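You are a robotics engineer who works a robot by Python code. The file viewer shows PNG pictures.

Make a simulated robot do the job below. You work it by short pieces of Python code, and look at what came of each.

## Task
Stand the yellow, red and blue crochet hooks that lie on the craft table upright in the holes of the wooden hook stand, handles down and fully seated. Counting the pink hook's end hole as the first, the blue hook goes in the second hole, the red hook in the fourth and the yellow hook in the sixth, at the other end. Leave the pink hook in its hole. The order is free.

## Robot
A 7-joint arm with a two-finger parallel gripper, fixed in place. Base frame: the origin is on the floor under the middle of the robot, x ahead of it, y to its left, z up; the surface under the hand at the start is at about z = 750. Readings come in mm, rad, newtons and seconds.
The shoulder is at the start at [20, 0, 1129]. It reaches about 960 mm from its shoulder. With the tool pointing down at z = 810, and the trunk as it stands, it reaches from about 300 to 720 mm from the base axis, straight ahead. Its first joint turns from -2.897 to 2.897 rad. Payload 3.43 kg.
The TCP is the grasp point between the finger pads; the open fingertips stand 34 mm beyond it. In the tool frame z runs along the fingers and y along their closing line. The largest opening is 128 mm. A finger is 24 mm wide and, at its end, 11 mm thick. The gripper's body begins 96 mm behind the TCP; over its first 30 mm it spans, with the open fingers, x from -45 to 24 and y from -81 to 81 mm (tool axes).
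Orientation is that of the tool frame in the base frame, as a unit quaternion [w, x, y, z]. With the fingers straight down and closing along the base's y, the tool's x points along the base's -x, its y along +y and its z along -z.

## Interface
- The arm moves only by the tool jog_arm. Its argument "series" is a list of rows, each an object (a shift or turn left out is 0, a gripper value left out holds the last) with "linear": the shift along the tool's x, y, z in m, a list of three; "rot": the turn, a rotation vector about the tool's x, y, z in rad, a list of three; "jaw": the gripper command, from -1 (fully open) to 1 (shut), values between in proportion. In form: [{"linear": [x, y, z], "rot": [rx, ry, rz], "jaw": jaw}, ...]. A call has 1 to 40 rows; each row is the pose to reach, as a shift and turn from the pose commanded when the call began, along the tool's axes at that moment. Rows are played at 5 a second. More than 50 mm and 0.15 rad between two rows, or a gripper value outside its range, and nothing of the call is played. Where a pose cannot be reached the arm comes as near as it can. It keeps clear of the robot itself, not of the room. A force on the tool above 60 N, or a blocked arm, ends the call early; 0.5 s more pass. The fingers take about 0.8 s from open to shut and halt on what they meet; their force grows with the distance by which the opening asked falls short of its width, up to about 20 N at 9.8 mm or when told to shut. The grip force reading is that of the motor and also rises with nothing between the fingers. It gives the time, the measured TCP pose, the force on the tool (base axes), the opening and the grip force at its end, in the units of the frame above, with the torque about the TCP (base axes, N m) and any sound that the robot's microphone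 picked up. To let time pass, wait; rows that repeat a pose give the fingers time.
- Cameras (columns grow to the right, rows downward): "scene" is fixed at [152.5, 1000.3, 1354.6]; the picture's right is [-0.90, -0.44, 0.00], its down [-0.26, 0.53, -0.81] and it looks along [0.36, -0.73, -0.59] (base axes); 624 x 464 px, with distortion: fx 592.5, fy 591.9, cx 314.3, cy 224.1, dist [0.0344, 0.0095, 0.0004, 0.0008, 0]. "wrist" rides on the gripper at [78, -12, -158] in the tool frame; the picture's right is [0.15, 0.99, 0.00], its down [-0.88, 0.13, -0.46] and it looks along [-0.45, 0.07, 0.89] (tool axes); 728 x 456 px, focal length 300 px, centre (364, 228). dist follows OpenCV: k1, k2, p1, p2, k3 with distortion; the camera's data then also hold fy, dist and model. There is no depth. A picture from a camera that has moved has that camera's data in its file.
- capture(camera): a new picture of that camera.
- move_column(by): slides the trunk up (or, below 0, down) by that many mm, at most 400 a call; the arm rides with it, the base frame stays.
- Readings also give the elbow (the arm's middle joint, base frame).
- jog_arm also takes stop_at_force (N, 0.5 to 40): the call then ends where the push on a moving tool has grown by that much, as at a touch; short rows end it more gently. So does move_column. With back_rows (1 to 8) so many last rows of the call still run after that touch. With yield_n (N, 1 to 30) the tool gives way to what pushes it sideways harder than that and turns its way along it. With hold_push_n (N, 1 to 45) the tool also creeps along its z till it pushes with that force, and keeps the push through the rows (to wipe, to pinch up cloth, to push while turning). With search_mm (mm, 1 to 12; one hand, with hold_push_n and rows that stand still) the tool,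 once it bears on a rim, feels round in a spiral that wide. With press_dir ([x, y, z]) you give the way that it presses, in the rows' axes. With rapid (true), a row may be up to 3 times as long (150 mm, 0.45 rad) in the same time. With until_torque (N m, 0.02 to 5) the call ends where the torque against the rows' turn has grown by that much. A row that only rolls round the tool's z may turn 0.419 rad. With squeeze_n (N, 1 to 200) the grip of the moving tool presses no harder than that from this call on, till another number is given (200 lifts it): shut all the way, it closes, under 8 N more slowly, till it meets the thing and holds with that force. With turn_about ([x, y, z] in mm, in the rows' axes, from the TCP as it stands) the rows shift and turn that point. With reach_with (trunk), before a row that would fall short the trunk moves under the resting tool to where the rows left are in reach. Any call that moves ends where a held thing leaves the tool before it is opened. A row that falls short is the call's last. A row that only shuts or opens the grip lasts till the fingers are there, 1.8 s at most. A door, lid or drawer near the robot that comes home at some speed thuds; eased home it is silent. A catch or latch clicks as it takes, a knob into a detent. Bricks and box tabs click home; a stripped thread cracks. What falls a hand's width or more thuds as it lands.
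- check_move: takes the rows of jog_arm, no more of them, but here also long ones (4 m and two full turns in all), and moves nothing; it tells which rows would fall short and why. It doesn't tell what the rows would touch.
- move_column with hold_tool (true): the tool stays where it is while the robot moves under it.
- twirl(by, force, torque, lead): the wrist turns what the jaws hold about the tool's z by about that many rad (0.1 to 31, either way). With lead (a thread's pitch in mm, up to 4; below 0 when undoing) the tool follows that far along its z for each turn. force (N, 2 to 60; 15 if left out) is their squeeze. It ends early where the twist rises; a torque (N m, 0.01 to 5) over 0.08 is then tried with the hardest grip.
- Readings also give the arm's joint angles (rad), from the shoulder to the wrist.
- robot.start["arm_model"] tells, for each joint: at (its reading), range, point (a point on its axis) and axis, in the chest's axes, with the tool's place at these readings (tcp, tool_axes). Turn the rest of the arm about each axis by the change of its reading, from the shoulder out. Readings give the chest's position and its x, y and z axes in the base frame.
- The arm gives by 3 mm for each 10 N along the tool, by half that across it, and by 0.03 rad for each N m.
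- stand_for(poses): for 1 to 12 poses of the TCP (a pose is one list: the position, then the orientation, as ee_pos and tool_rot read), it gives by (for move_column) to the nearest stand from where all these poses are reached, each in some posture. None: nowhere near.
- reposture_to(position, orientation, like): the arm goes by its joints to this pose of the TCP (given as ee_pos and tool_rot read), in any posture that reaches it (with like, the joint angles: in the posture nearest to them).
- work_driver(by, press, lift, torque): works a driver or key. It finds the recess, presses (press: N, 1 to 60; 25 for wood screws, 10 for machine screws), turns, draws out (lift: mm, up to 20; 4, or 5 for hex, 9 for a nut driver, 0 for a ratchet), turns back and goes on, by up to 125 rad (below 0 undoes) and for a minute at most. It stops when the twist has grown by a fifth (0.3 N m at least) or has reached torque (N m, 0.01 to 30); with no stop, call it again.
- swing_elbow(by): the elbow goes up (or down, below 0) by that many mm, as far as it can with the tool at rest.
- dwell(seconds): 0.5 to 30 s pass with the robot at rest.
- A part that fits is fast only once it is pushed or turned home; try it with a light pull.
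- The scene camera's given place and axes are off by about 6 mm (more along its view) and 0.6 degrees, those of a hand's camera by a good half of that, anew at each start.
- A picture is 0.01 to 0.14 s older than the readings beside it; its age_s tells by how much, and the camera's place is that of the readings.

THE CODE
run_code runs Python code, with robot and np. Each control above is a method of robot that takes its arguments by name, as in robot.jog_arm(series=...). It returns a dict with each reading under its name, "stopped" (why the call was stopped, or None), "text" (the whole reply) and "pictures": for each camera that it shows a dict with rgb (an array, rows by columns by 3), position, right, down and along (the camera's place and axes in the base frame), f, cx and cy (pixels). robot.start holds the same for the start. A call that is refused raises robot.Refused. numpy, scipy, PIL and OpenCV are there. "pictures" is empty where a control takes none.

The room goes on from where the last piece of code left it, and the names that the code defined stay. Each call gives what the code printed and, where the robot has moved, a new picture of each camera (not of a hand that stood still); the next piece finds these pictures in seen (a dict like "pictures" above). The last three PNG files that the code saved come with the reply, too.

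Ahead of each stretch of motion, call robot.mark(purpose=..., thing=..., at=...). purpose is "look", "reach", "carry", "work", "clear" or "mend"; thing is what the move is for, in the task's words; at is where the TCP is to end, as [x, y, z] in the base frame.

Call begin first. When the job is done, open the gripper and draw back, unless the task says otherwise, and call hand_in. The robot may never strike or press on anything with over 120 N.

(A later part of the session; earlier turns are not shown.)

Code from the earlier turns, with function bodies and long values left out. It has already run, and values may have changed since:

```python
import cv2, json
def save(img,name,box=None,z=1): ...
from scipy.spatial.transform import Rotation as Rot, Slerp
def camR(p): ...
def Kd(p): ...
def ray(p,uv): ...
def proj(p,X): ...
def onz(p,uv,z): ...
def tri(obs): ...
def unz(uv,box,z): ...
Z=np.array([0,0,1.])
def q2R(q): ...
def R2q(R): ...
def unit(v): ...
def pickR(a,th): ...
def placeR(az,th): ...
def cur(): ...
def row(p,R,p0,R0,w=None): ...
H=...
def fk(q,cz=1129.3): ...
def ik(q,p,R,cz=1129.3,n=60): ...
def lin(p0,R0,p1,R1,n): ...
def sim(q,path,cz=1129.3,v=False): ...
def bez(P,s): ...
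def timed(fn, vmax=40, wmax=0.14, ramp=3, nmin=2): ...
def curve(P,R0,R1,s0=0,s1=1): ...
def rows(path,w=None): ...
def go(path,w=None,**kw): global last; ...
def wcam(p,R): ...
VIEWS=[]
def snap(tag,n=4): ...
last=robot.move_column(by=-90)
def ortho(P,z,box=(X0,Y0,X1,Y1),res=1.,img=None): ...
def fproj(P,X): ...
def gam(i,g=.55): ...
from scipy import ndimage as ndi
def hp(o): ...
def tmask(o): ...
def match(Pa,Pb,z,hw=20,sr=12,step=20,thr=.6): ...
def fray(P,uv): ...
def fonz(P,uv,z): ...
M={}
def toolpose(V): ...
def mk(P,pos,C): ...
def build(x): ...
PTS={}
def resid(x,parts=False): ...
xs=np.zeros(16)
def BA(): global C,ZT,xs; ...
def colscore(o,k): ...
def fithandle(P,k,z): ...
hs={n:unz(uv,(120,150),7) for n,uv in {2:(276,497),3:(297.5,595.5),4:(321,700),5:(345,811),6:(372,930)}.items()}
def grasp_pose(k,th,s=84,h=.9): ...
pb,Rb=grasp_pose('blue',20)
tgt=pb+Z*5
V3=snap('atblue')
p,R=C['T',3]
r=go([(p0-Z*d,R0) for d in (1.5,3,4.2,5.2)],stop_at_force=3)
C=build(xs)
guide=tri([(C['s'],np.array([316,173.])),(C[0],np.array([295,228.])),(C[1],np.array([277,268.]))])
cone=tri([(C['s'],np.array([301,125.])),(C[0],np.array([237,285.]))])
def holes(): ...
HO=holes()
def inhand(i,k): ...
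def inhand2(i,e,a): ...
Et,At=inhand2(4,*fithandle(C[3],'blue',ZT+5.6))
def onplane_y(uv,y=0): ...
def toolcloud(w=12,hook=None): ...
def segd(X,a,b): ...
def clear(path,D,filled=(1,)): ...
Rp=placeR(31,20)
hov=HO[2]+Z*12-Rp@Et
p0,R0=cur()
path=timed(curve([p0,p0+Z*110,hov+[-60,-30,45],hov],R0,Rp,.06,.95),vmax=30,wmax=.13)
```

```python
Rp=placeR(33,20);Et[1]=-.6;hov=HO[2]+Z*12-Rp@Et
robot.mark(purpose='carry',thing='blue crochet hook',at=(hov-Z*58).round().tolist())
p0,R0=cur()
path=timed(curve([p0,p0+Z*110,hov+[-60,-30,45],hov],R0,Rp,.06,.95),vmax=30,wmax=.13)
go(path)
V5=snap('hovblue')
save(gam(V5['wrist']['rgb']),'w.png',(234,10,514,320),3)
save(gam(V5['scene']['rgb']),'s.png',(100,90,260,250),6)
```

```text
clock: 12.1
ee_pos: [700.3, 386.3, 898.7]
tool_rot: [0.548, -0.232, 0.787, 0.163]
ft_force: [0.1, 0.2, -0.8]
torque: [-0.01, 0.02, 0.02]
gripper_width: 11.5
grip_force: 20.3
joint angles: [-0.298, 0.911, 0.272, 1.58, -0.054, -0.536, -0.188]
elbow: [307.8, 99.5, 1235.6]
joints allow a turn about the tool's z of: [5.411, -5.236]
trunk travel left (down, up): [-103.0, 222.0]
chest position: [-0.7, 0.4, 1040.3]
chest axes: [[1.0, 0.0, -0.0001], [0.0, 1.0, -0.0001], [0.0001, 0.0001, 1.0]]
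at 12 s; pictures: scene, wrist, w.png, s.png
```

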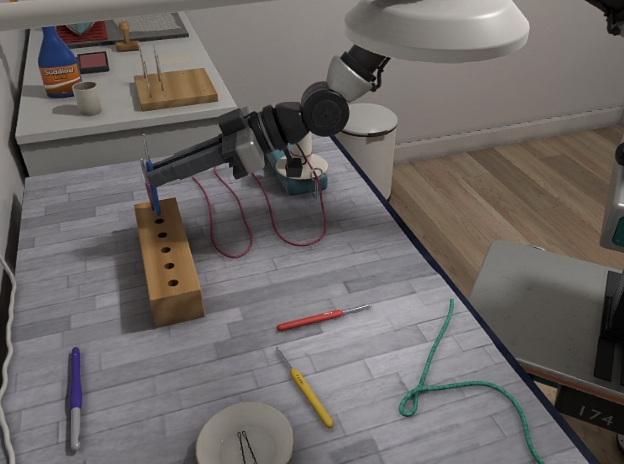

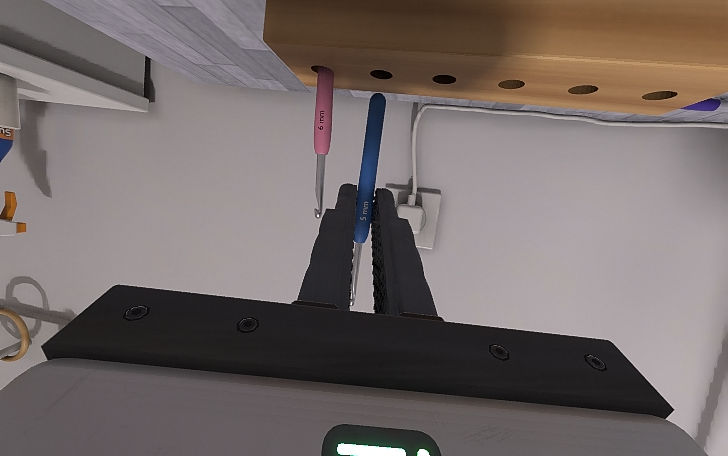

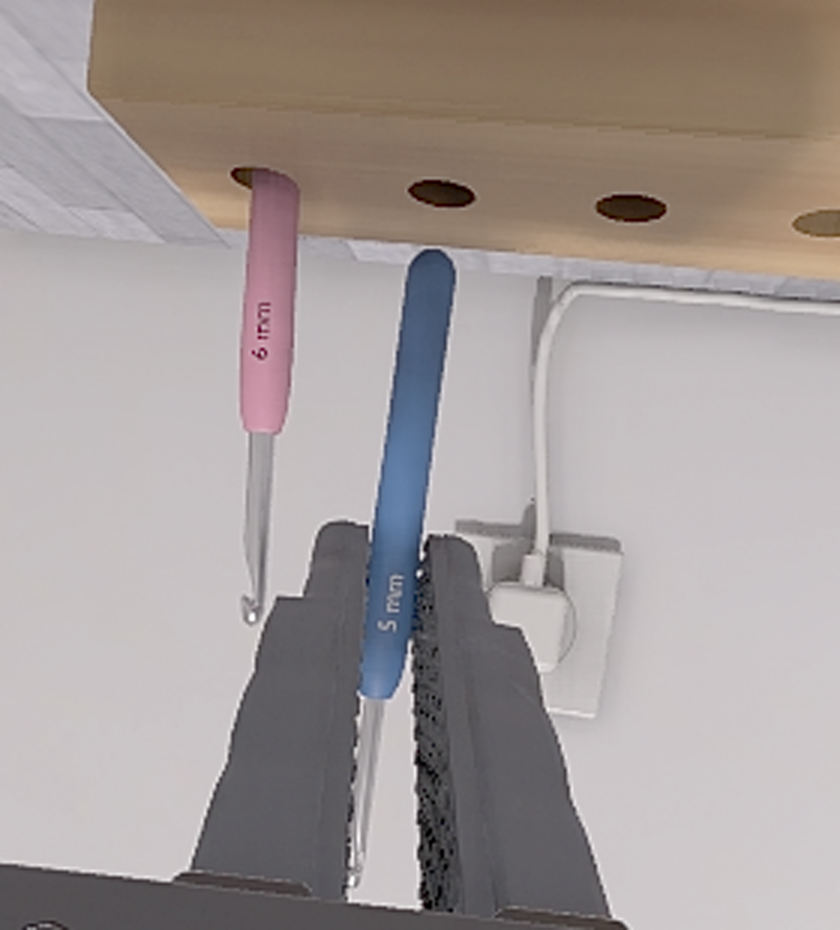

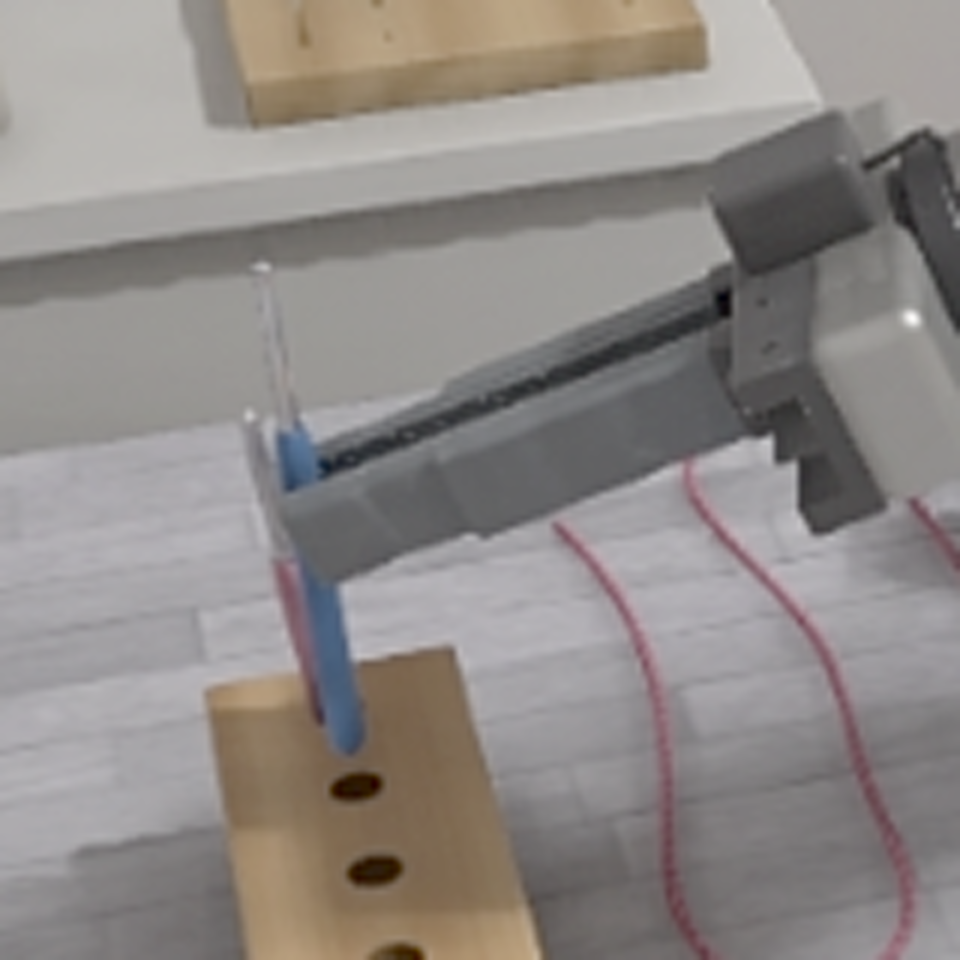

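```python
def holecen(P,uv,hw=(24,9),z=6):
    x0,y0=int(uv[0])-hw[0],int(uv[1])-hw[1]
    g=P['rgb'][y0:y0+2*hw[1]+1,x0:x0+2*hw[0]+1,0].astype(np.float32)
    g=cv2.resize(g,None,fx=z,fy=z,interpolation=cv2.INTER_CUBIC)
    c=(g.shape[0]//2,g.shape[1]//2);lo=g[c[0]-6:c[0]+6,c[1]-20:c[1]+20].mean();hi=np.percentile(g,60)
    l,n=ndi.label(ndi.binary_fill_holes(g<(lo+hi)/2));m=l==l[c];yy,xx=np.nonzero(m)
    return unz((xx.mean(),yy.mean()),(x0,y0),z),np.ptp(xx)/z,np.ptp(yy)/z
PTS['h6']=[('s',hs[6])]
for n,uv in {2:(381,74),3:(444,79),4:(511,84),5:(583,90),6:(659,95)}.items():
    r=holecen(V5['wrist'],uv);print(n,r);PTS['h%d'%n].append((5,r[0]))
M[4,2]=match(build(xs)[4],C[2],ZT,sr=6)
BA();HO=holes()
for k,ob in PTS.items(): print(k,*tri([(C[i],uv) for i,uv in ob]))
def axisfit(P,k,X0_,X1_,r=5.5):
    # centre line of the handle in the picture, between two 3-D guesses
    a,b=fproj(P,[X0_,X1_]);d=unit(b-a);n=np.array([-d[1],d[0]]);out=[]
    rp=r*P['f']/((X0_-P['position'])@P['along'])
    ts=np.arange(-rp-5,rp+5,.1);g=P['rgb'].astype(float)@[.3,.59,.11]
    for s in np.linspace(0,1,12):
        c=a+(b-a)*s;q=c+np.outer(ts,n);v=abs(np.gradient(ndi.map_coordinates(g,[q[:,1],q[:,0]],order=3)))
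        L=ts<-rp*.4;Rr=ts>rp*.4;out.append((ts[L][v[L].argmax()],ts[Rr][v[Rr].argmax()]))
    return np.array(out)*r/rp,n
E=tri([(C[5],unz((432.5,275),(234,10),3)),(C['s'],unz((346,736),(100,90),6))]);print('ball',E,E[0]-HO[2])
N=tri([(C[5],unz((376,697),(234,10),3)),(C['s'],unz((291,432),(100,90),6))]);print('neck',N,N[0]-HO[2])
T=tri([(C[5],unz((354,884),(234,10),3)),(C['s'],unz((261,266),(100,90),6))]);print('tip',T,T[0]-HO[2])
p,R=C['T',5];print('kin',p+R@Et-HO[2],R@At)
im=cv2.resize(gam(V5['scene']['rgb'])[125:240,125:185],None,fx=10,fy=10,interpolation=cv2.INTER_CUBIC)
for uv in fproj(C['s'],[HO[2]+Z*h for h in range(0,160,8)]): cv2.circle(im,tuple(int(x) for x in (uv-[125,125]+.5)*10),2,(255,0,0),-1)
save(im,'s.png')
```

```text
2 (array([380.856,  74.107]), np.float64(22.5), np.float64(9.0))
3 (array([443.892,  78.947]), np.float64(23.5), np.float64(8.833333333333334))
4 (array([511.029,  83.914]), np.float64(26.666666666666668), np.float64(9.0))
5 (array([582.767,  89.33 ]), np.float64(30.333333333333332), np.float64(9.0))
6 (array([659.406,  95.109]), np.float64(35.5), np.float64(8.833333333333334))
x [-1.55  1.73  3.77  2.6  -5.73 -0.83  1.29 -5.76  0.62  8.76 -3.72  0.32 -1.21 -0.21 -0.04  0.78]
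sd [0.29 0.22 0.45 0.88 0.88 1.29 1.37 1.24 0.99 0.76 1.43 0.93 0.54 0.15 0.56 0.18]
[[ 0.5  0.1  0.3 -0.1 -0.8  0.5]
 [-0.1  0.2 -0.4  0.4  0.5 -0.7]
 [-0.1  1.1  0.1 -0.2 -0.3  0.1]
 [-0.4 -0.2  0.3 -0.2  0.6  0.4]
 [-0.2 -0.6 -0.1  0.2  0.1 -0.6]
 [ 0.3 -0.2 -0.2  0.1 -0.  -0.1]]
{(0, 1): 0.1, (0, 2): 0.13, (1, 2): 0.25, (0, 's'): 0.2, (1, 's'): 0.27, (2, 's'): 0.34, (3, 2): 0.09, (3, 's'): 0.1, (3, 0): 0.08, (3, 1): 0.11, (4, 2): 0.08, 'f': 0.37, 'h2': 0.04, 'h3': 0.22, 'h4': 0.23, 'h5': 0.15, 'h6': 0.09, 'prior': 0.48}
h2 [728.189 403.528 804.059] [array([0., 0.]), array([-0.1,  0. ]), array([-0., -0.])]
h3 [699.892 431.833 803.963] [array([-0. , -0.1]), array([0.1, 0.1]), array([-0. , -0.1])]
h4 [671.497 460.034 803.869] [array([-0.1, -0.1]), array([ 0.3, -0.1]), array([0.1, 0. ]), array([-0. , -0.2])]
h5 [643.095 488.267 803.891] [array([ 0., -0.]), array([0.1, 0. ]), array([-0.2, -0.1])]
h6 [614.63  516.432 803.99 ] [array([0., 0.]), array([-0.1,  0.1])]
ball (array([728.103, 404.058, 820.859]), [array([ 0.1, -0.1]), array([-0. , -0.1])]) [-0.086  0.474 16.914]
neck (array([727.14 , 403.83 , 914.106]), [array([ 0.5, -0.7]), array([ 0. , -0.4])]) [ -1.05    0.246 110.16 ]
tip (array([726.726, 403.982, 959.474]), [array([-0.2,  0.3]), array([-0. ,  0.1])]) [ -1.463   0.399 155.528]
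kin [-0.546 -0.257 11.473] [0.001 0.001 1.   ]
at 12 s; pictures: s.png
```

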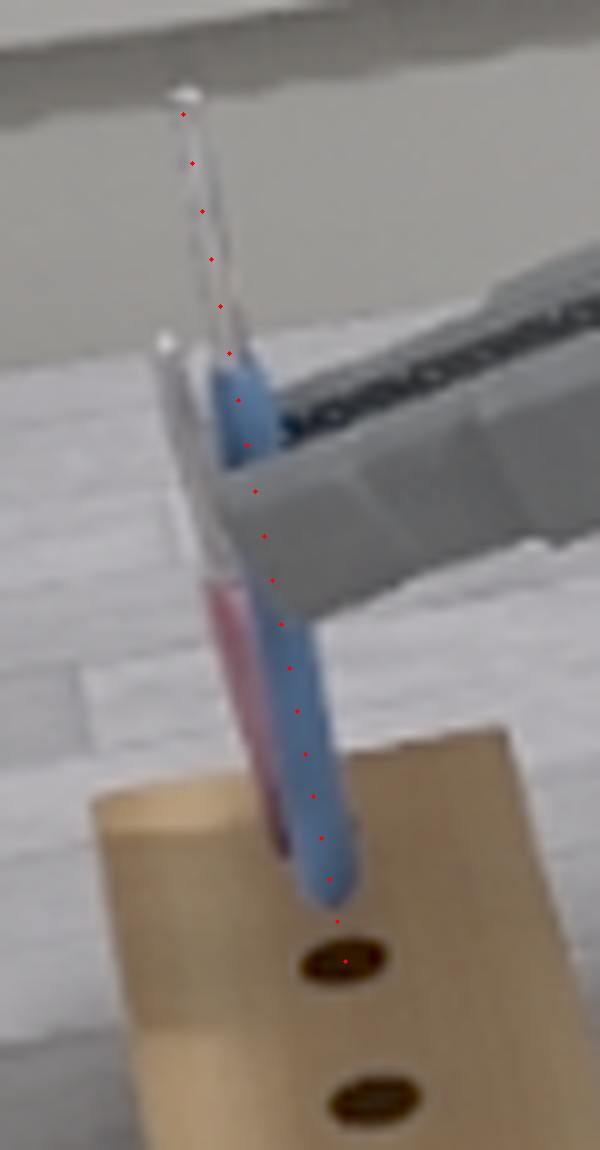

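```python
PN=tri([(C[5],unz((261,432),(234,10),3)),(C['s'],unz((197,232),(120,150),7))]);print('pink neck',PN,PN[0]-HO[1])
drop=N[0][2]-PN[0][2];print(drop)
assert 50<drop<64
def insert(drop,dxy=(0,0),R1=None):
    p0,R0=cur();R1=R0 if R1 is None else R1
    ds=list(np.linspace(0,drop-5,12)[1:])+[drop-2.5,drop-1,drop,drop+1,drop+2,drop+3]
    return go([(p0+np.r_[dxy,0]*min(1,(i+1)/1.5)-Z*d,R1) for i,d in enumerate(ds)],stop_at_force=3)
z0=cur()[0][2];insert(drop,(.2,-.3));print('went',z0-cur()[0][2])
V6=snap('inblue')
save(gam(V6['wrist']['rgb']),'w.png',(234,60,514,320),3)
save(gam(V6['scene']['rgb']),'s.png',(100,110,260,270),6)
```

```text
pink neck (array([757.227, 382.565, 857.292]), [array([ 0.7, -0.9]), array([-0.1, -0.5])]) [ 0.69   7.203 53.347]
56.81364664866055
clock: 16.1
ee_pos: [702.3, 385.1, 843.2]
tool_rot: [0.549, -0.233, 0.786, 0.164]
ft_force: [0.8, 0.6, 0.9]
torque: [0.01, -0.07, -0.01]
gripper_width: 11.5
grip_force: 20.1
joint angles: [-0.304, 1.03, 0.264, 1.543, -0.082, -0.616, -0.19]
elbow: [326.8, 105.0, 1194.8]
joints allow a turn about the tool's z of: [5.236, -5.061]
trunk travel left (down, up): [-103.0, 221.0]
chest position: [-0.8, 0.4, 1040.3]
chest axes: [[1.0, 0.0, 0.0], [0.0, 1.0, 0.0], [0.0, 0.0, 1.0]]
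stopped in row 17: the force on the tool changed by as much as was asked; the commanded pose now lies on the row's line, as far along as the tool got
went 55.5
at 16 s; pictures: scene, wrist, w.png, s.png
```

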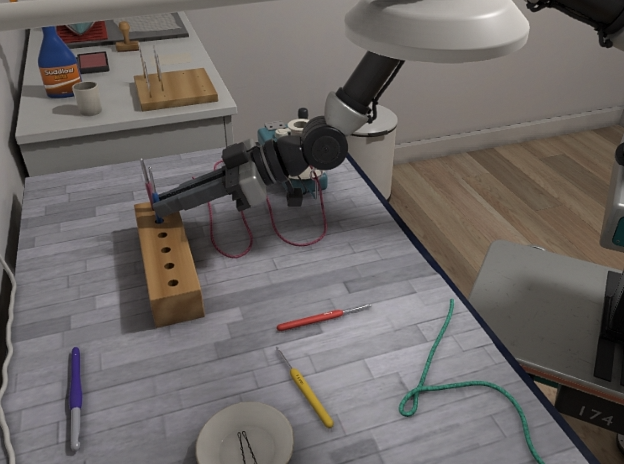

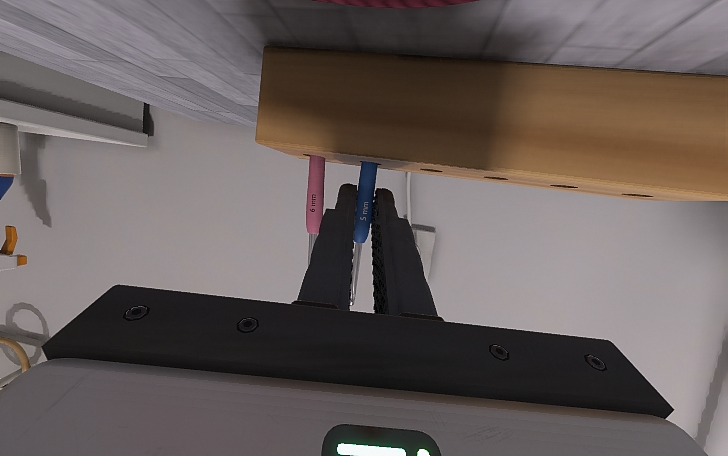

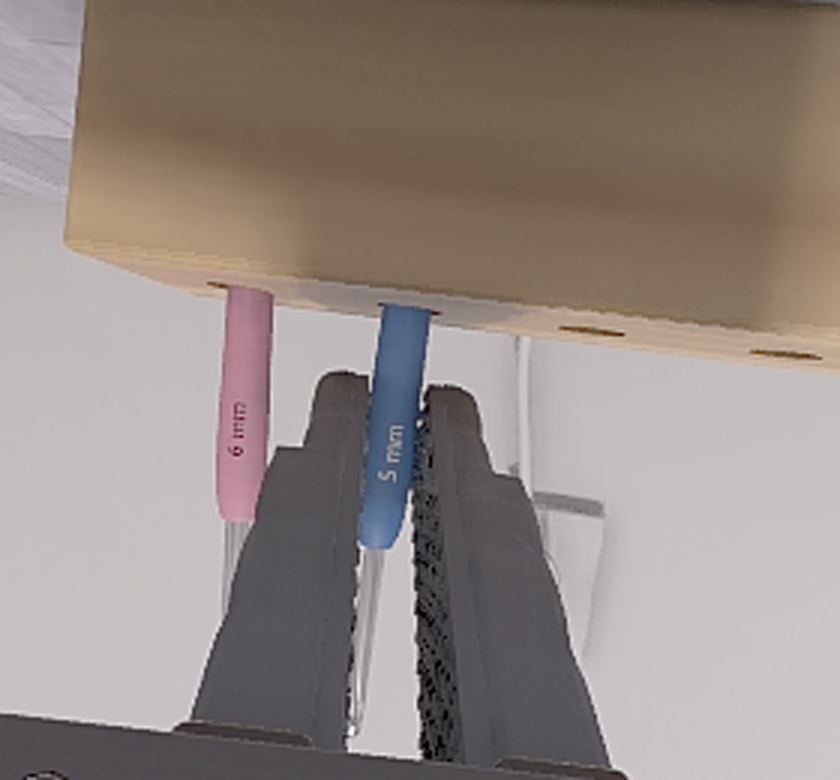

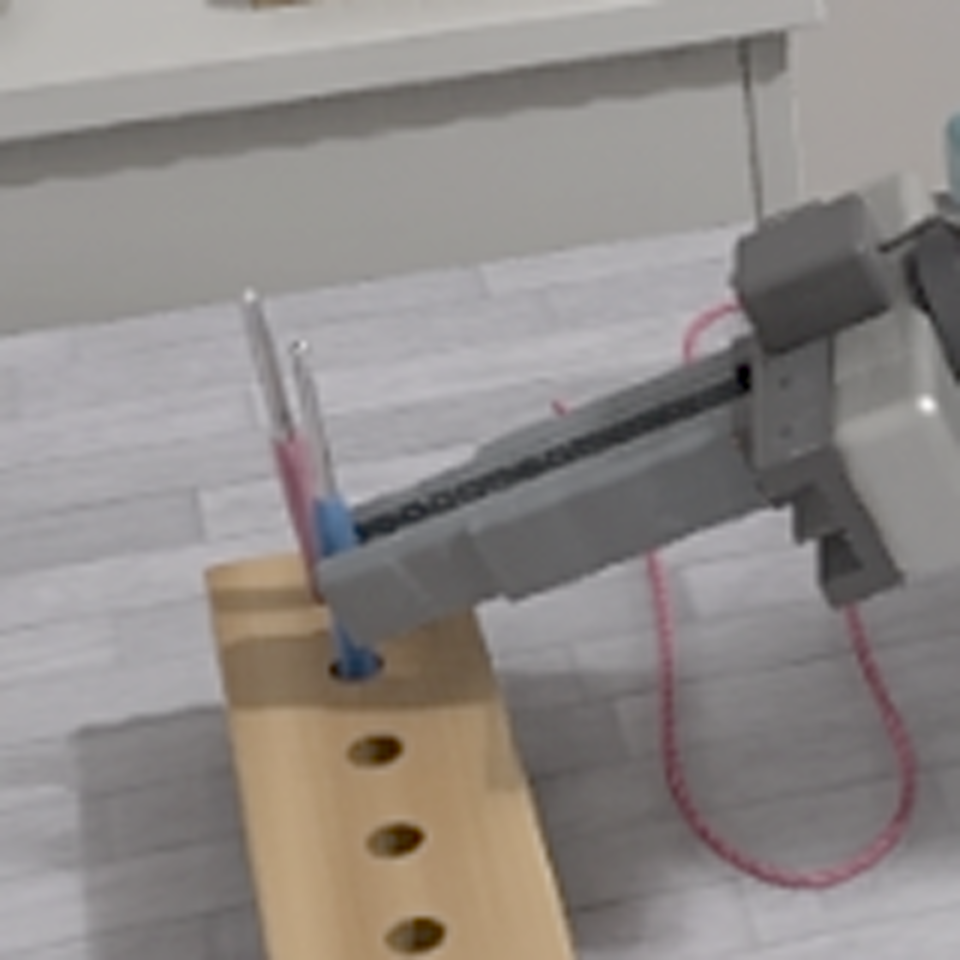

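```python
for k,i in (('red',1),('yel',1)): H[k]=fithandle(C[i],k,ZT+5.6)
pr,Rr=grasp_pose('red',20,h=1.6);print(pr,ZT)
def apr(az,pit,roll): return placeR(az,pit)@Rot.from_rotvec([0,0,np.radians(roll)]).as_matrix()
def to_apr(R):
    t=R[:,2];az=np.degrees(np.arctan2(t[1],t[0]));pit=np.degrees(np.arcsin(-t[2]))
    return np.array([az,pit,np.degrees(Rot.from_matrix(placeR(az,pit).T@R).as_rotvec()[2])])
def sm(s,s0,s1):
    u=np.clip((s-s0)/(s1-s0),0,1);return u*u*(3-2*u)
def curve2(P,A0,A1,tr=(.15,.9),rr=(.15,.9)):
    def fn(s):
        u=np.array([sm(s,*tr),sm(s,*tr),sm(s,*rr)]);return bez(P,s),apr(*(A0+(A1-A0)*u))
    return fn
p0,R0=cur();A0=to_apr(R0);A1=to_apr(Rr);print(A0,A1)
back=-unit(R0[:,2]*[1,1,0]);tg=pr+Z*25
paths={}
for sg in (1,-1):
    A=A1.copy();A[2]=sg*abs(A[2])
    path=timed(curve2([p0,p0+back*90+Z*20,p0+back*150+Z*45,tg+Z*70,tg],A0,A,(.12,.85),(.12,.92)),vmax=30,wmax=.145)
    paths[sg]=path;print(sg,len(path));clear(path[2:],toolcloud(30),(1,2));sim(last['joint angles'],path,1040,v=True)
    print(robot.check_move(series=rows(path))['text'])
```

```text
red end [466.6 486.9] mid [430.9 450.8] az -134.7 len 99.5 w [np.float64(6.7), np.float64(10.7), np.float64(11.2), np.float64(11.3), np.float64(11.5), np.float64(11.8), np.float64(12.0), np.float64(12.6), np.float64(12.2)]
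yel end [329.9 597.6] mid [371.1 569.6] az -34.1 len 99.0 w [np.float64(8.1), np.float64(12.0), np.float64(12.6), np.float64(12.5), np.float64(12.5), np.float64(12.8), np.float64(12.9), np.float64(13.2), np.float64(13.2)]
[407.277 427.015 786.44 ] 748.7860320217442
[33.144 20.1    0.12 ] [  45.269   70.    -180.   ]
1 27
fing table 27 stand 35 hooks [62, 58] guide 113 cone 166
body table 107 stand 144 hooks [173, 165] guide 51 cone 95
cam table 62 stand 209 hooks [257, 248] guide 53 cone 136
wrist table 125 stand 250 hooks [276, 267] guide 60 cone 124
[-0.3   1.01  0.27  1.58 -0.09 -0.64 -0.19] 0.0 [ 327.  103. 1202.]
[-0.28  0.97  0.27  1.67 -0.09 -0.68 -0.19] 0.0 [ 321.   98. 1215.]
[-0.26  0.91  0.28  1.78 -0.08 -0.72 -0.16] 0.0 [ 312.   88. 1234.]
[-0.21  0.86  0.34  1.85 -0.06 -0.68 -0.08] 0.0 [ 305.   75. 1249.]
[-0.18  0.83  0.39  1.89 -0.02 -0.63  0.01] 0.0 [ 301.   64. 1259.]
[-0.14  0.8   0.43  1.91  0.02 -0.58  0.09] 0.0 [ 296.   55. 1267.]
[-0.12  0.78  0.48  1.93  0.08 -0.52  0.16] 0.0 [ 292.   48. 1274.]
[-0.1   0.76  0.51  1.94  0.14 -0.46  0.23] 0.0 [ 288.   43. 1280.]
[-0.08  0.74  0.53  1.95  0.22 -0.41  0.29] 0.0 [ 283.   41. 1285.]
[-0.08  0.72  0.54  1.95  0.31 -0.36  0.35] 0.0 [ 278.   41. 1291.]
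[-0.1   0.7   0.54  1.95  0.42 -0.3   0.4 ] 0.0 [ 271.   43. 1296.]
[-0.13  0.67  0.52  1.94  0.53 -0.25  0.45] 0.0 [ 264.   49. 1302.]
[-0.18  0.64  0.47  1.94  0.66 -0.19  0.5 ] 0.0 [ 255.   59. 1309.]
[-0.26  0.61  0.39  1.93  0.8  -0.12  0.54] 0.0 [ 243.   73. 1315.]
[-0.39  0.58  0.24  1.92  0.95 -0.04  0.58] 0.0 [ 227.   94. 1321.]
[-0.6   0.56  0.01  1.91  1.08  0.08  0.68] 0.0 [ 204.  125. 1325.]
[-0.8   0.57 -0.23  1.89  1.1   0.19  0.87] 0.0 [ 182.  155. 1324.]
[-0.94  0.59 -0.38  1.88  1.06  0.28  1.1 ] 0.0 [ 166.  176. 1321.]
[-1.04  0.61 -0.49  1.86  1.03  0.35  1.31] 0.0 [ 153.  192. 1316.]
[-1.12  0.64 -0.58  1.85  1.    0.41  1.52] 0.0 [ 141.  206. 1311.]
[-1.19  0.66 -0.65  1.83  0.99  0.47  1.71] 0.0 [ 131.  219. 1306.]
[-1.25  0.69 -0.7   1.82  0.98  0.52  1.89] 0.0 [ 121.  231. 1300.]
[-1.31  0.72 -0.75  1.81  0.98  0.57  2.07] 0.0 [ 111.  242. 1294.]
[-1.36  0.75 -0.78  1.8   0.99  0.6   2.23] 0.0 [ 100.  252. 1287.]
[-1.41  0.77 -0.79  1.82  1.03  0.58  2.37] 0.0 [  90.  262. 1280.]
[-1.41  0.79 -0.76  1.83  1.06  0.55  2.36] 0.0 [  89.  268. 1274.]
[-1.4   0.81 -0.74  1.83  1.09  0.53  2.35] 0.0 [  92.  270. 1270.]
q [-1.4   0.81 -0.74  1.83  1.09  0.53  2.35] err 0.0 elbow [  92.  270. 1270.] wrist [ 347.  366. 1047.] lamp 115
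every row is in reach
-1 29
fing table 27 stand 34 hooks [62, 57] guide 117 cone 164
body table 107 stand 144 hooks [173, 165] guide 63 cone 94
cam table 62 stand 210 hooks [256, 246] guide 38 cone 108
wrist table 126 stand 251 hooks [275, 267] guide 61 cone 120
[-0.3   1.01  0.27  1.58 -0.09 -0.64 -0.19] 0.0 [ 327.  103. 1202.]
[-0.28  0.97  0.27  1.67 -0.09 -0.68 -0.19] 0.0 [ 321.   98. 1215.]
[-0.28  0.9   0.26  1.78 -0.09 -0.72 -0.21] 0.0 [ 310.   93. 1235.]
[-0.31  0.84  0.21  1.85 -0.09 -0.69 -0.29] 0.0 [ 295.   97. 1254.]
[-0.35  0.8   0.17  1.89 -0.11 -0.65 -0.37] 0.0 [ 283.  102. 1267.]
[-0.39  0.76  0.13  1.91 -0.13 -0.6  -0.45] 0.0 [ 271.  107. 1277.]
[-0.42  0.72  0.09  1.93 -0.16 -0.55 -0.53] 0.0 [ 261.  112. 1286.]
[-0.46  0.7   0.05  1.94 -0.2  -0.49 -0.61] 0.0 [ 251.  116. 1293.]
[-0.49  0.67  0.02  1.94 -0.24 -0.44 -0.68] 0.0 [ 242.  120. 1299.]
[-0.52  0.65 -0.    1.95 -0.29 -0.39 -0.75] 0.0 [ 234.  123. 1305.]
[-0.54  0.63 -0.02  1.95 -0.35 -0.33 -0.81] 0.0 [ 227.  125. 1309.]
[-0.56  0.62 -0.03  1.95 -0.42 -0.28 -0.87] 0.0 [ 221.  125. 1313.]
[-0.57  0.6  -0.02  1.94 -0.5  -0.22 -0.92] 0.0 [ 217.  125. 1317.]
[-0.56  0.59  0.    1.94 -0.58 -0.16 -0.97] 0.0 [ 215.  122. 1319.]
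[-0.53  0.58  0.05  1.93 -0.68 -0.1  -1.02] 0.0 [ 215.  117. 1322.]
[-0.48  0.57  0.13  1.92 -0.77 -0.03 -1.07] 0.0 [ 217.  109. 1323.]
[-0.41  0.58  0.23  1.91 -0.86  0.05 -1.14] 0.0 [ 223.   98. 1323.]
[-0.33  0.59  0.35  1.9  -0.92  0.13 -1.24] 0.0 [ 231.   86. 1321.]
[-0.26  0.61  0.47  1.88 -0.95  0.21 -1.36] 0.0 [ 240.   76. 1317.]
[-0.21  0.63  0.56  1.87 -0.96  0.29 -1.5 ] 0.0 [ 247.   68. 1313.]
[-0.18  0.65  0.63  1.85 -0.97  0.36 -1.63] 0.0 [ 254.   64. 1309.]
[-0.16  0.68  0.69  1.84 -0.97  0.43 -1.77] 0.0 [ 260.   61. 1304.]
[-0.15  0.7   0.74  1.83 -0.98  0.49 -1.9 ] 0.0 [ 266.   60. 1298.]
[-0.14  0.72  0.78  1.82 -0.99  0.54 -2.02] 0.0 [ 271.   62. 1293.]
[-0.15  0.75  0.81  1.81 -1.    0.59 -2.14] 0.0 [ 276.   65. 1287.]
[-0.16  0.77  0.83  1.8  -1.03  0.62 -2.24] 0.0 [ 280.   70. 1282.]
[-0.21  0.79  0.82  1.82 -1.09  0.61 -2.28] 0.0 [ 281.   82. 1276.]
[-0.25  0.81  0.79  1.83 -1.13  0.59 -2.23] 0.0 [ 282.   94. 1271.]
[-0.27  0.82  0.77  1.83 -1.15  0.57 -2.2 ] 0.0 [ 284.   99. 1267.]
q [-0.27  0.82  0.77  1.83 -1.15  0.57 -2.2 ] err 0.0 elbow [ 284.   99. 1267.] wrist [ 347.  366. 1047.] lamp 134
every row is in reach
at 16 s; pictures: scene, wrist
```

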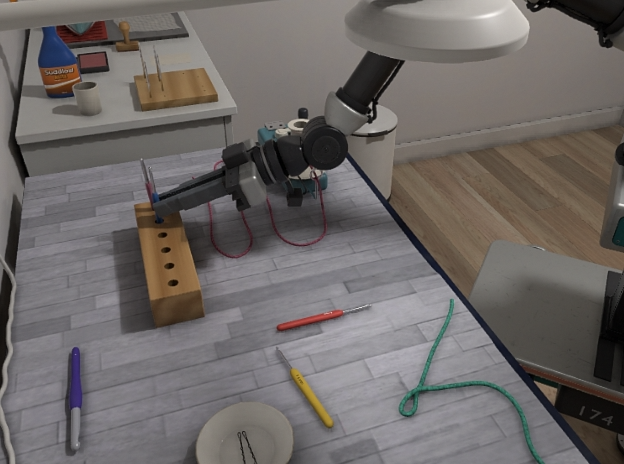

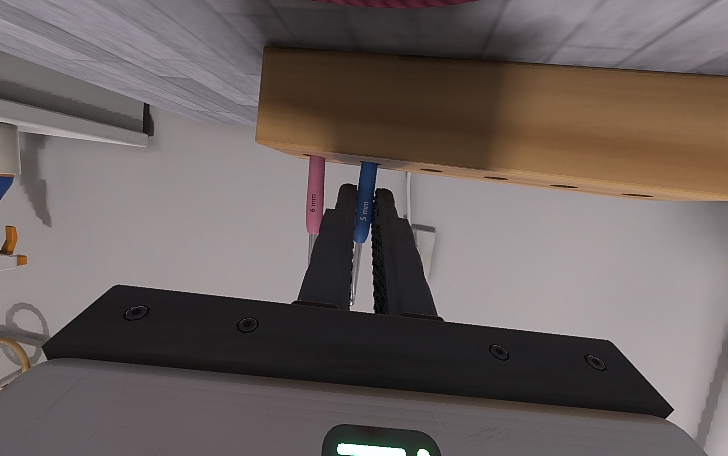

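```python
p0,R0=cur()
robot.mark(purpose='clear',thing='blue crochet hook',at=p0.round().tolist())
go([cur()],26)
p0,R0=cur();A0=to_apr(R0);A=A1.copy();A[2]=180;tg=pr+Z*14
path=timed(curve2([p0,p0+back*90+Z*30,p0+back*150+Z*55,tg+Z*75,tg],A0,A,(.12,.85),(.12,.92)),vmax=30,wmax=.145)
robot.mark(purpose='reach',thing='red crochet hook',at=pr.round().tolist())
go(path,[26]*5+[30]*(len(path)-5))
V7=snap('prered');i=len(VIEWS)-1
for j in (1,2,'s'): M[i,j]=match(build(xs)[i],C[j],ZT,sr=6)
BA();HO=holes()
H['red']=fithandle(C[i],'red',ZT+5.6)
p,R=C['T',i];print('corner',p+R@[-12,0,34],ZT,inhand2(i,*H['red']))
save(gam(V7['wrist']['rgb']),'w.png',(264,80,464,320),4)
```

```text
clock: 16.6
ee_pos: [702.2, 385.1, 843.0]
tool_rot: [0.549, -0.233, 0.786, 0.164]
ft_force: [-0.1, -0.3, 0.2]
mean force: [0.1, 0.01, 0.21]
torque: [0.01, 0.02, 0.02]
gripper_width: 26.4
grip_force: 0.0
joint angles: [-0.304, 1.03, 0.264, 1.545, -0.082, -0.616, -0.19]
elbow: [326.8, 105.0, 1194.8]
joints allow a turn about the tool's z of: [5.236, -5.061]
trunk travel left (down, up): [-103.0, 221.0]
chest position: [-0.8, 0.4, 1040.3]
chest axes: [[1.0, 0.0, 0.0], [0.0, 1.0, 0.0], [0.0, 0.0, 1.0]]
clock: 22.6
ee_pos: [404.6, 428.4, 798.7]
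tool_rot: [-0.066, 0.908, 0.38, 0.162]
ft_force: [-0.5, -0.4, 0.7]
torque: [0.0, -0.03, -0.02]
gripper_width: 30.2
grip_force: 0.0
joint angles: [-1.365, 0.808, -0.684, 1.834, 1.08, 0.48, 2.342]
elbow: [99.7, 270.7, 1268.0]
joints allow a turn about the tool's z of: [0.698, -6.283]
trunk travel left (down, up): [-103.0, 221.0]
chest position: [-0.8, 0.4, 1040.3]
chest axes: [[1.0, 0.0, 0.0], [0.0, 1.0, 0.0], [0.0, 0.0, 1.0]]
x [-1.74  1.82  3.6   2.96 -5.92 -0.59  1.48 -4.88  0.56  9.19 -3.19  0.71 -1.2  -0.24 -0.39  0.72]
sd [0.27 0.2  0.44 0.8  0.77 1.29 1.3  1.13 0.92 0.66 1.38 0.88 0.52 0.15 0.55 0.18]
[[ 0.4  0.3  0.3 -0.3 -0.7  0.6]
 [-0.2  0.3 -0.3  0.3  0.6 -0.5]
 [-0.1  1.2  0.1 -0.3 -0.4  0.2]
 [-0.3 -0.1  0.3 -0.3  0.5  0.4]
 [-0.1 -0.5 -0.   0.1  0.  -0.5]
 [ 0.4 -0.2 -0.2  0.2 -0.  -0.1]
 [ 0.  -0.   0.  -0.   0.   0. ]
 [-0.  -0.5 -0.2  0.5  0.  -0.4]]
{(0, 1): 0.09, (0, 2): 0.12, (1, 2): 0.24, (0, 's'): 0.2, (1, 's'): 0.26, (2, 's'): 0.38, (3, 2): 0.09, (3, 's'): 0.1, (3, 0): 0.08, (3, 1): 0.11, (4, 2): 0.07, (7, 1): 0.09, (7, 2): 0.15, (7, 's'): 0.08, 'f': 0.43, 'h2': 0.08, 'h3': 0.17, 'h4': 0.29, 'h5': 0.22, 'h6': 0.11, 'prior': 0.49}
red end [466.6 487.3] mid [431.2 451.8] az -134.9 len 99.0 w [np.float64(7.4), np.float64(10.7), np.float64(11.0), np.float64(11.0), np.float64(11.3), np.float64(11.4), np.float64(11.8), np.float64(12.0), np.float64(11.5)]
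corner [405.297 427.117 762.79 ] 748.8046290220718 (array([65.728,  1.003, 71.477]), array([-0.939, -0.002, -0.345]))
at 23 s; pictures: scene, wrist, w.png
```

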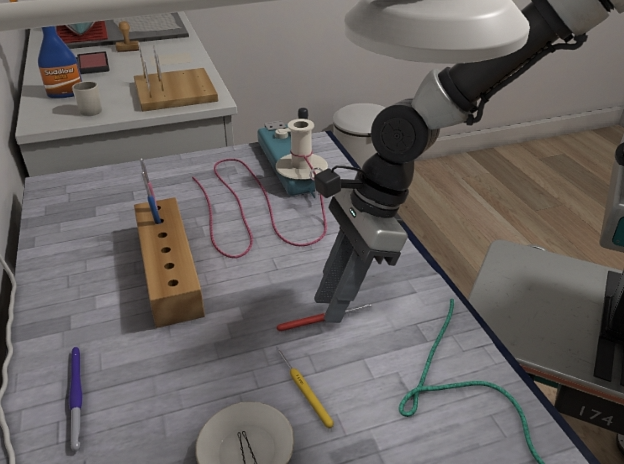

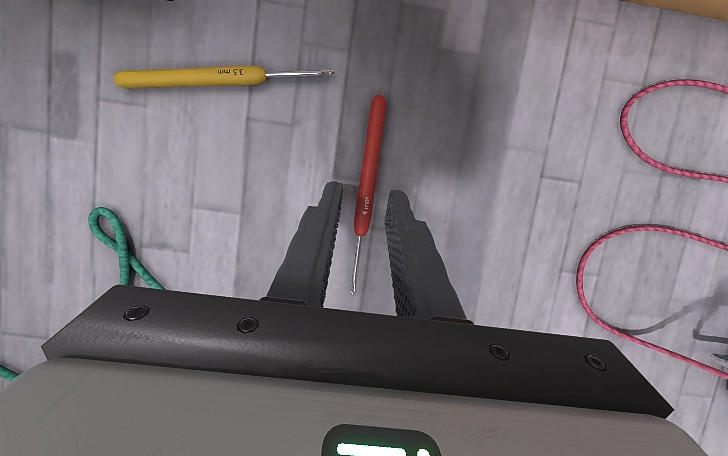

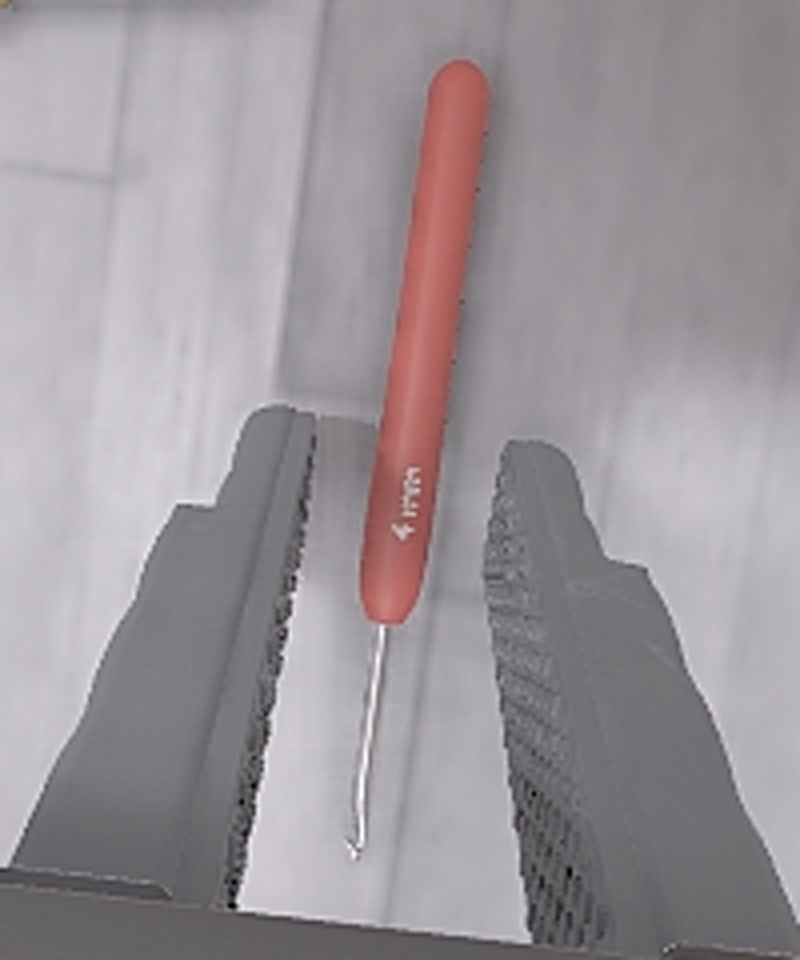

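```python
p4,R4=C['T',4];zc=(p4+R4@[-12,0,34])[2];print('blue corner z',zc)
def final_grasp(k,i):
    e,a=H[k];p,R=C['T',i];c=e+84*a;c[2]=zc-.2;d=c-(p+R@[-12,0,34]);print(d)
    p0,R0=cur()
    r=go([(p0+np.r_[d[:2]*min(1,u/.6),d[2]*u],R0) for u in (.3,.6,.82,.94,1)],stop_at_force=3)
    if r['stopped'] is None and r['ft_force'][2]<3:
        go([cur()],0);V=snap('grip'+k);save(gam(V['wrist']['rgb']),'w.png',(264,80,464,320),4)
final_grasp('red',7)
C=build(xs);Et,At=inhand2(8,*H['red']);print(Et,At)
Rp=placeR(36,20);Et[1]=-.4;hov=HO[4]+Z*12-Rp@Et
p0,R0=cur();A0=to_apr(R0);A0[2]%=360
path=timed(curve2([p0,p0+Z*110,hov+[-60,-40,40],hov],A0,np.array([36,20,0.]),(.08,.95),(.05,.92)),vmax=30,wmax=.145)
print(len(path));clear(path[1:],toolcloud(12,(Et,At)),(1,2));sim(last['joint angles'],path,1040)
print(robot.check_move(series=rows(path))['text'])
```

```text
blue corner z 750.1526979363917
[  1.931   0.736 -12.837]
clock: 23.8
ee_pos: [407.8, 427.5, 786.4]
tool_rot: [-0.066, 0.908, 0.38, 0.162]
ft_force: [0.0, 0.2, 0.4]
torque: [0.01, 0.0, -0.03]
gripper_width: 30.2
grip_force: 0.1
joint angles: [-1.337, 0.829, -0.654, 1.824, 1.105, 0.461, 2.314]
elbow: [106.5, 272.1, 1257.7]
joints allow a turn about the tool's z of: [0.698, -6.283]
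trunk travel left (down, up): [-103.0, 221.0]
chest position: [-0.8, 0.4, 1040.3]
chest axes: [[1.0, 0.0, 0.0], [0.0, 1.0, 0.0], [0.0, 0.0, 1.0]]
clock: 24.4
ee_pos: [407.8, 427.5, 786.2]
tool_rot: [-0.066, 0.908, 0.38, 0.162]
ft_force: [0.2, 0.0, -0.3]
mean force: [0.1, 0.3, 0.18]
torque: [-0.02, 0.0, -0.01]
gripper_width: 11.6
grip_force: 19.8
joint angles: [-1.337, 0.831, -0.654, 1.824, 1.105, 0.461, 2.314]
elbow: [106.5, 272.1, 1257.7]
joints allow a turn about the tool's z of: [0.698, -6.283]
trunk travel left (down, up): [-103.0, 221.0]
chest position: [-0.8, 0.4, 1040.3]
chest axes: [[1.0, 0.0, 0.0], [0.0, 1.0, 0.0], [0.0, 0.0, 1.0]]
[67.589 -1.546 59.524] [-0.938 -0.002 -0.346]
26
fing table 30 stand 73 hooks [102, 62] guide 208 cone 256
body table 140 stand 130 hooks [149, 140] guide 136 cone 173
cam table 104 stand 175 hooks [224, 208] guide 120 cone 199
wrist table 168 stand 222 hooks [255, 244] guide 129 cone 184
hook table 34 stand 12 hooks [120, 80] guide 191 cone 261
q [-0.6   0.86  0.01  1.66 -0.03 -0.6   0.01] err 0.0 elbow [ 263.  168. 1249.] wrist [454. 303. 986.] lamp 116
every row is in reach
at 24 s; pictures: scene, wrist, w.png
```

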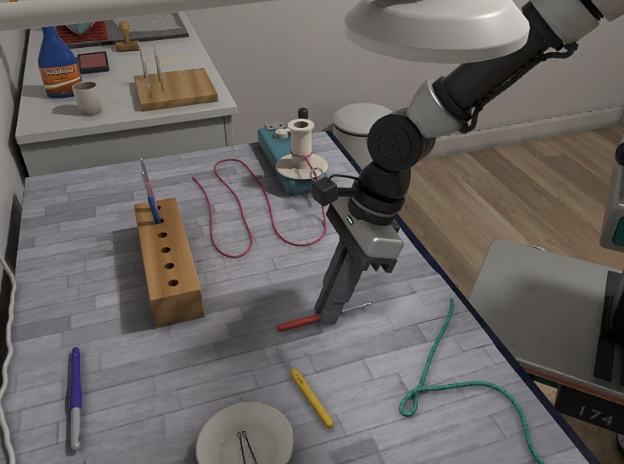

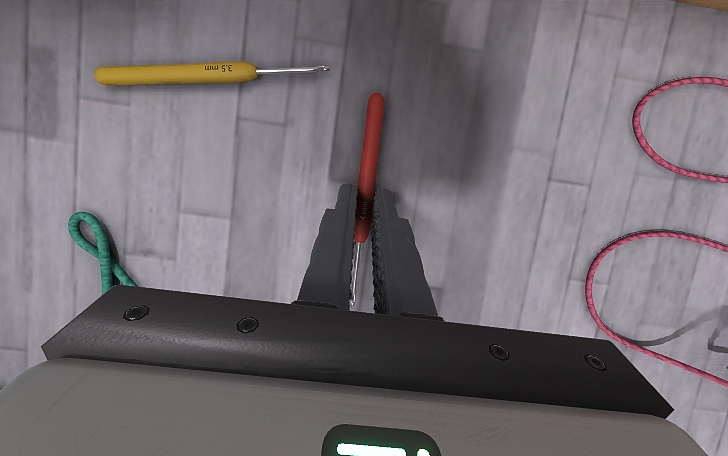

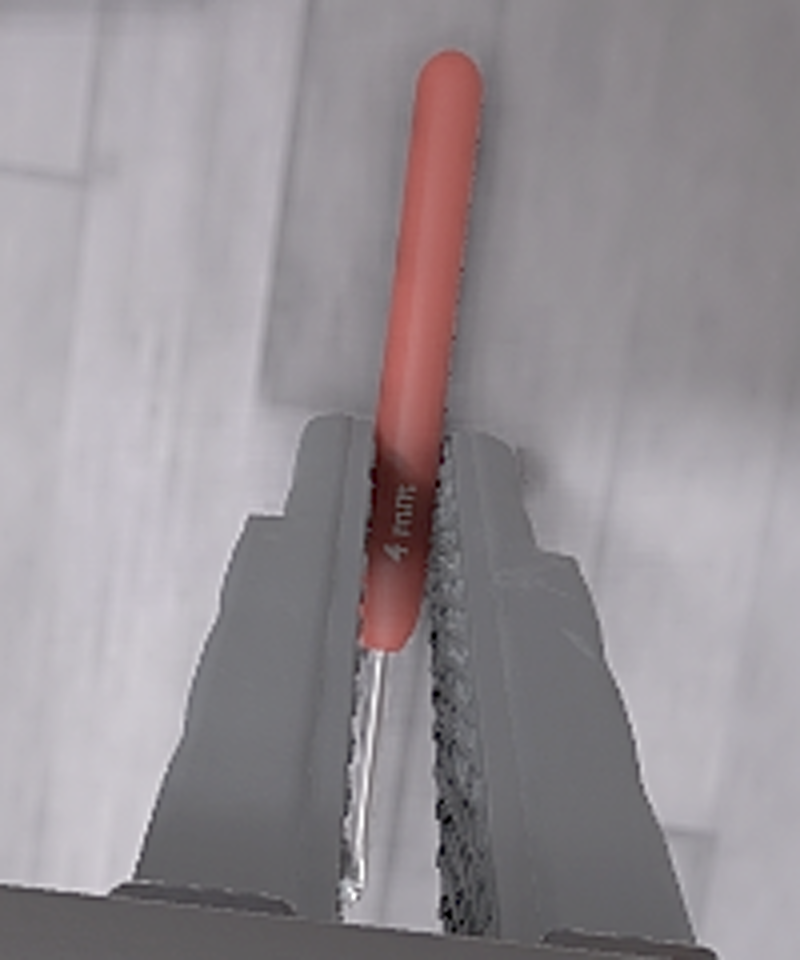

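```python
print(onplane_y(unz((450,83),(264,80),4),-.5),onplane_y(unz((454,83),(264,80),4),0))
robot.mark(purpose='carry',thing='red crochet hook',at=(hov-Z*56).round().tolist())
go(path)
V9=snap('hovred');C=build(xs)
def overlay(V,i,n):
    uv0=fproj(C['s'],HO[n])[0];b=(int(uv0[0])-40,int(uv0[1])-105)
    im=cv2.resize(gam(V['scene']['rgb'])[b[1]:b[1]+120,b[0]:b[0]+70],None,fx=9,fy=9,interpolation=cv2.INTER_CUBIC)
    for uv in fproj(C['s'],[HO[n]+Z*h for h in range(0,160,8)]): cv2.circle(im,tuple(int(x) for x in (uv-b+.5)*9),2,(0,255,0),-1)
    save(im,'s.png')
    im=cv2.resize(gam(V['wrist']['rgb'])[50:320,300:440],None,fx=4,fy=4,interpolation=cv2.INTER_CUBIC)
    for uv in fproj(C[i],[HO[n]+Z*h for h in range(0,160,8)]): cv2.circle(im,tuple(int(x) for x in (uv-(300,50)+.5)*4),2,(0,255,0),-1)
    save(im,'w.png');return b
b=overlay(V9,9,4);print(b)
p,R=C['T',9];print('kin',p+R@Et-HO[4],R@At)
```

```text
[61.341 -0.5   79.241] [61.744  0.    74.483]
clock: 30.1
ee_pos: [646.0, 441.9, 900.4]
tool_rot: [0.548, -0.251, 0.778, 0.176]
ft_force: [-0.6, -0.5, 0.2]
torque: [0.0, -0.02, -0.02]
gripper_width: 11.6
grip_force: 20.2
joint angles: [-0.613, 0.855, -0.002, 1.658, -0.021, -0.597, 0.012]
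elbow: [261.0, 171.7, 1246.6]
joints allow a turn about the tool's z of: [5.236, -5.236]
trunk travel left (down, up): [-103.0, 221.0]
chest position: [-0.8, 0.3, 1040.3]
chest axes: [[1.0, 0.0, 0.0], [0.0, 1.0, 0.0001], [0.0, -0.0001, 1.0]]
(125, 144)
kin [ 1.672  1.147 13.445] [-0.005 -0.006  1.   ]
at 30 s; pictures: scene, wrist, s.png, w.png
```

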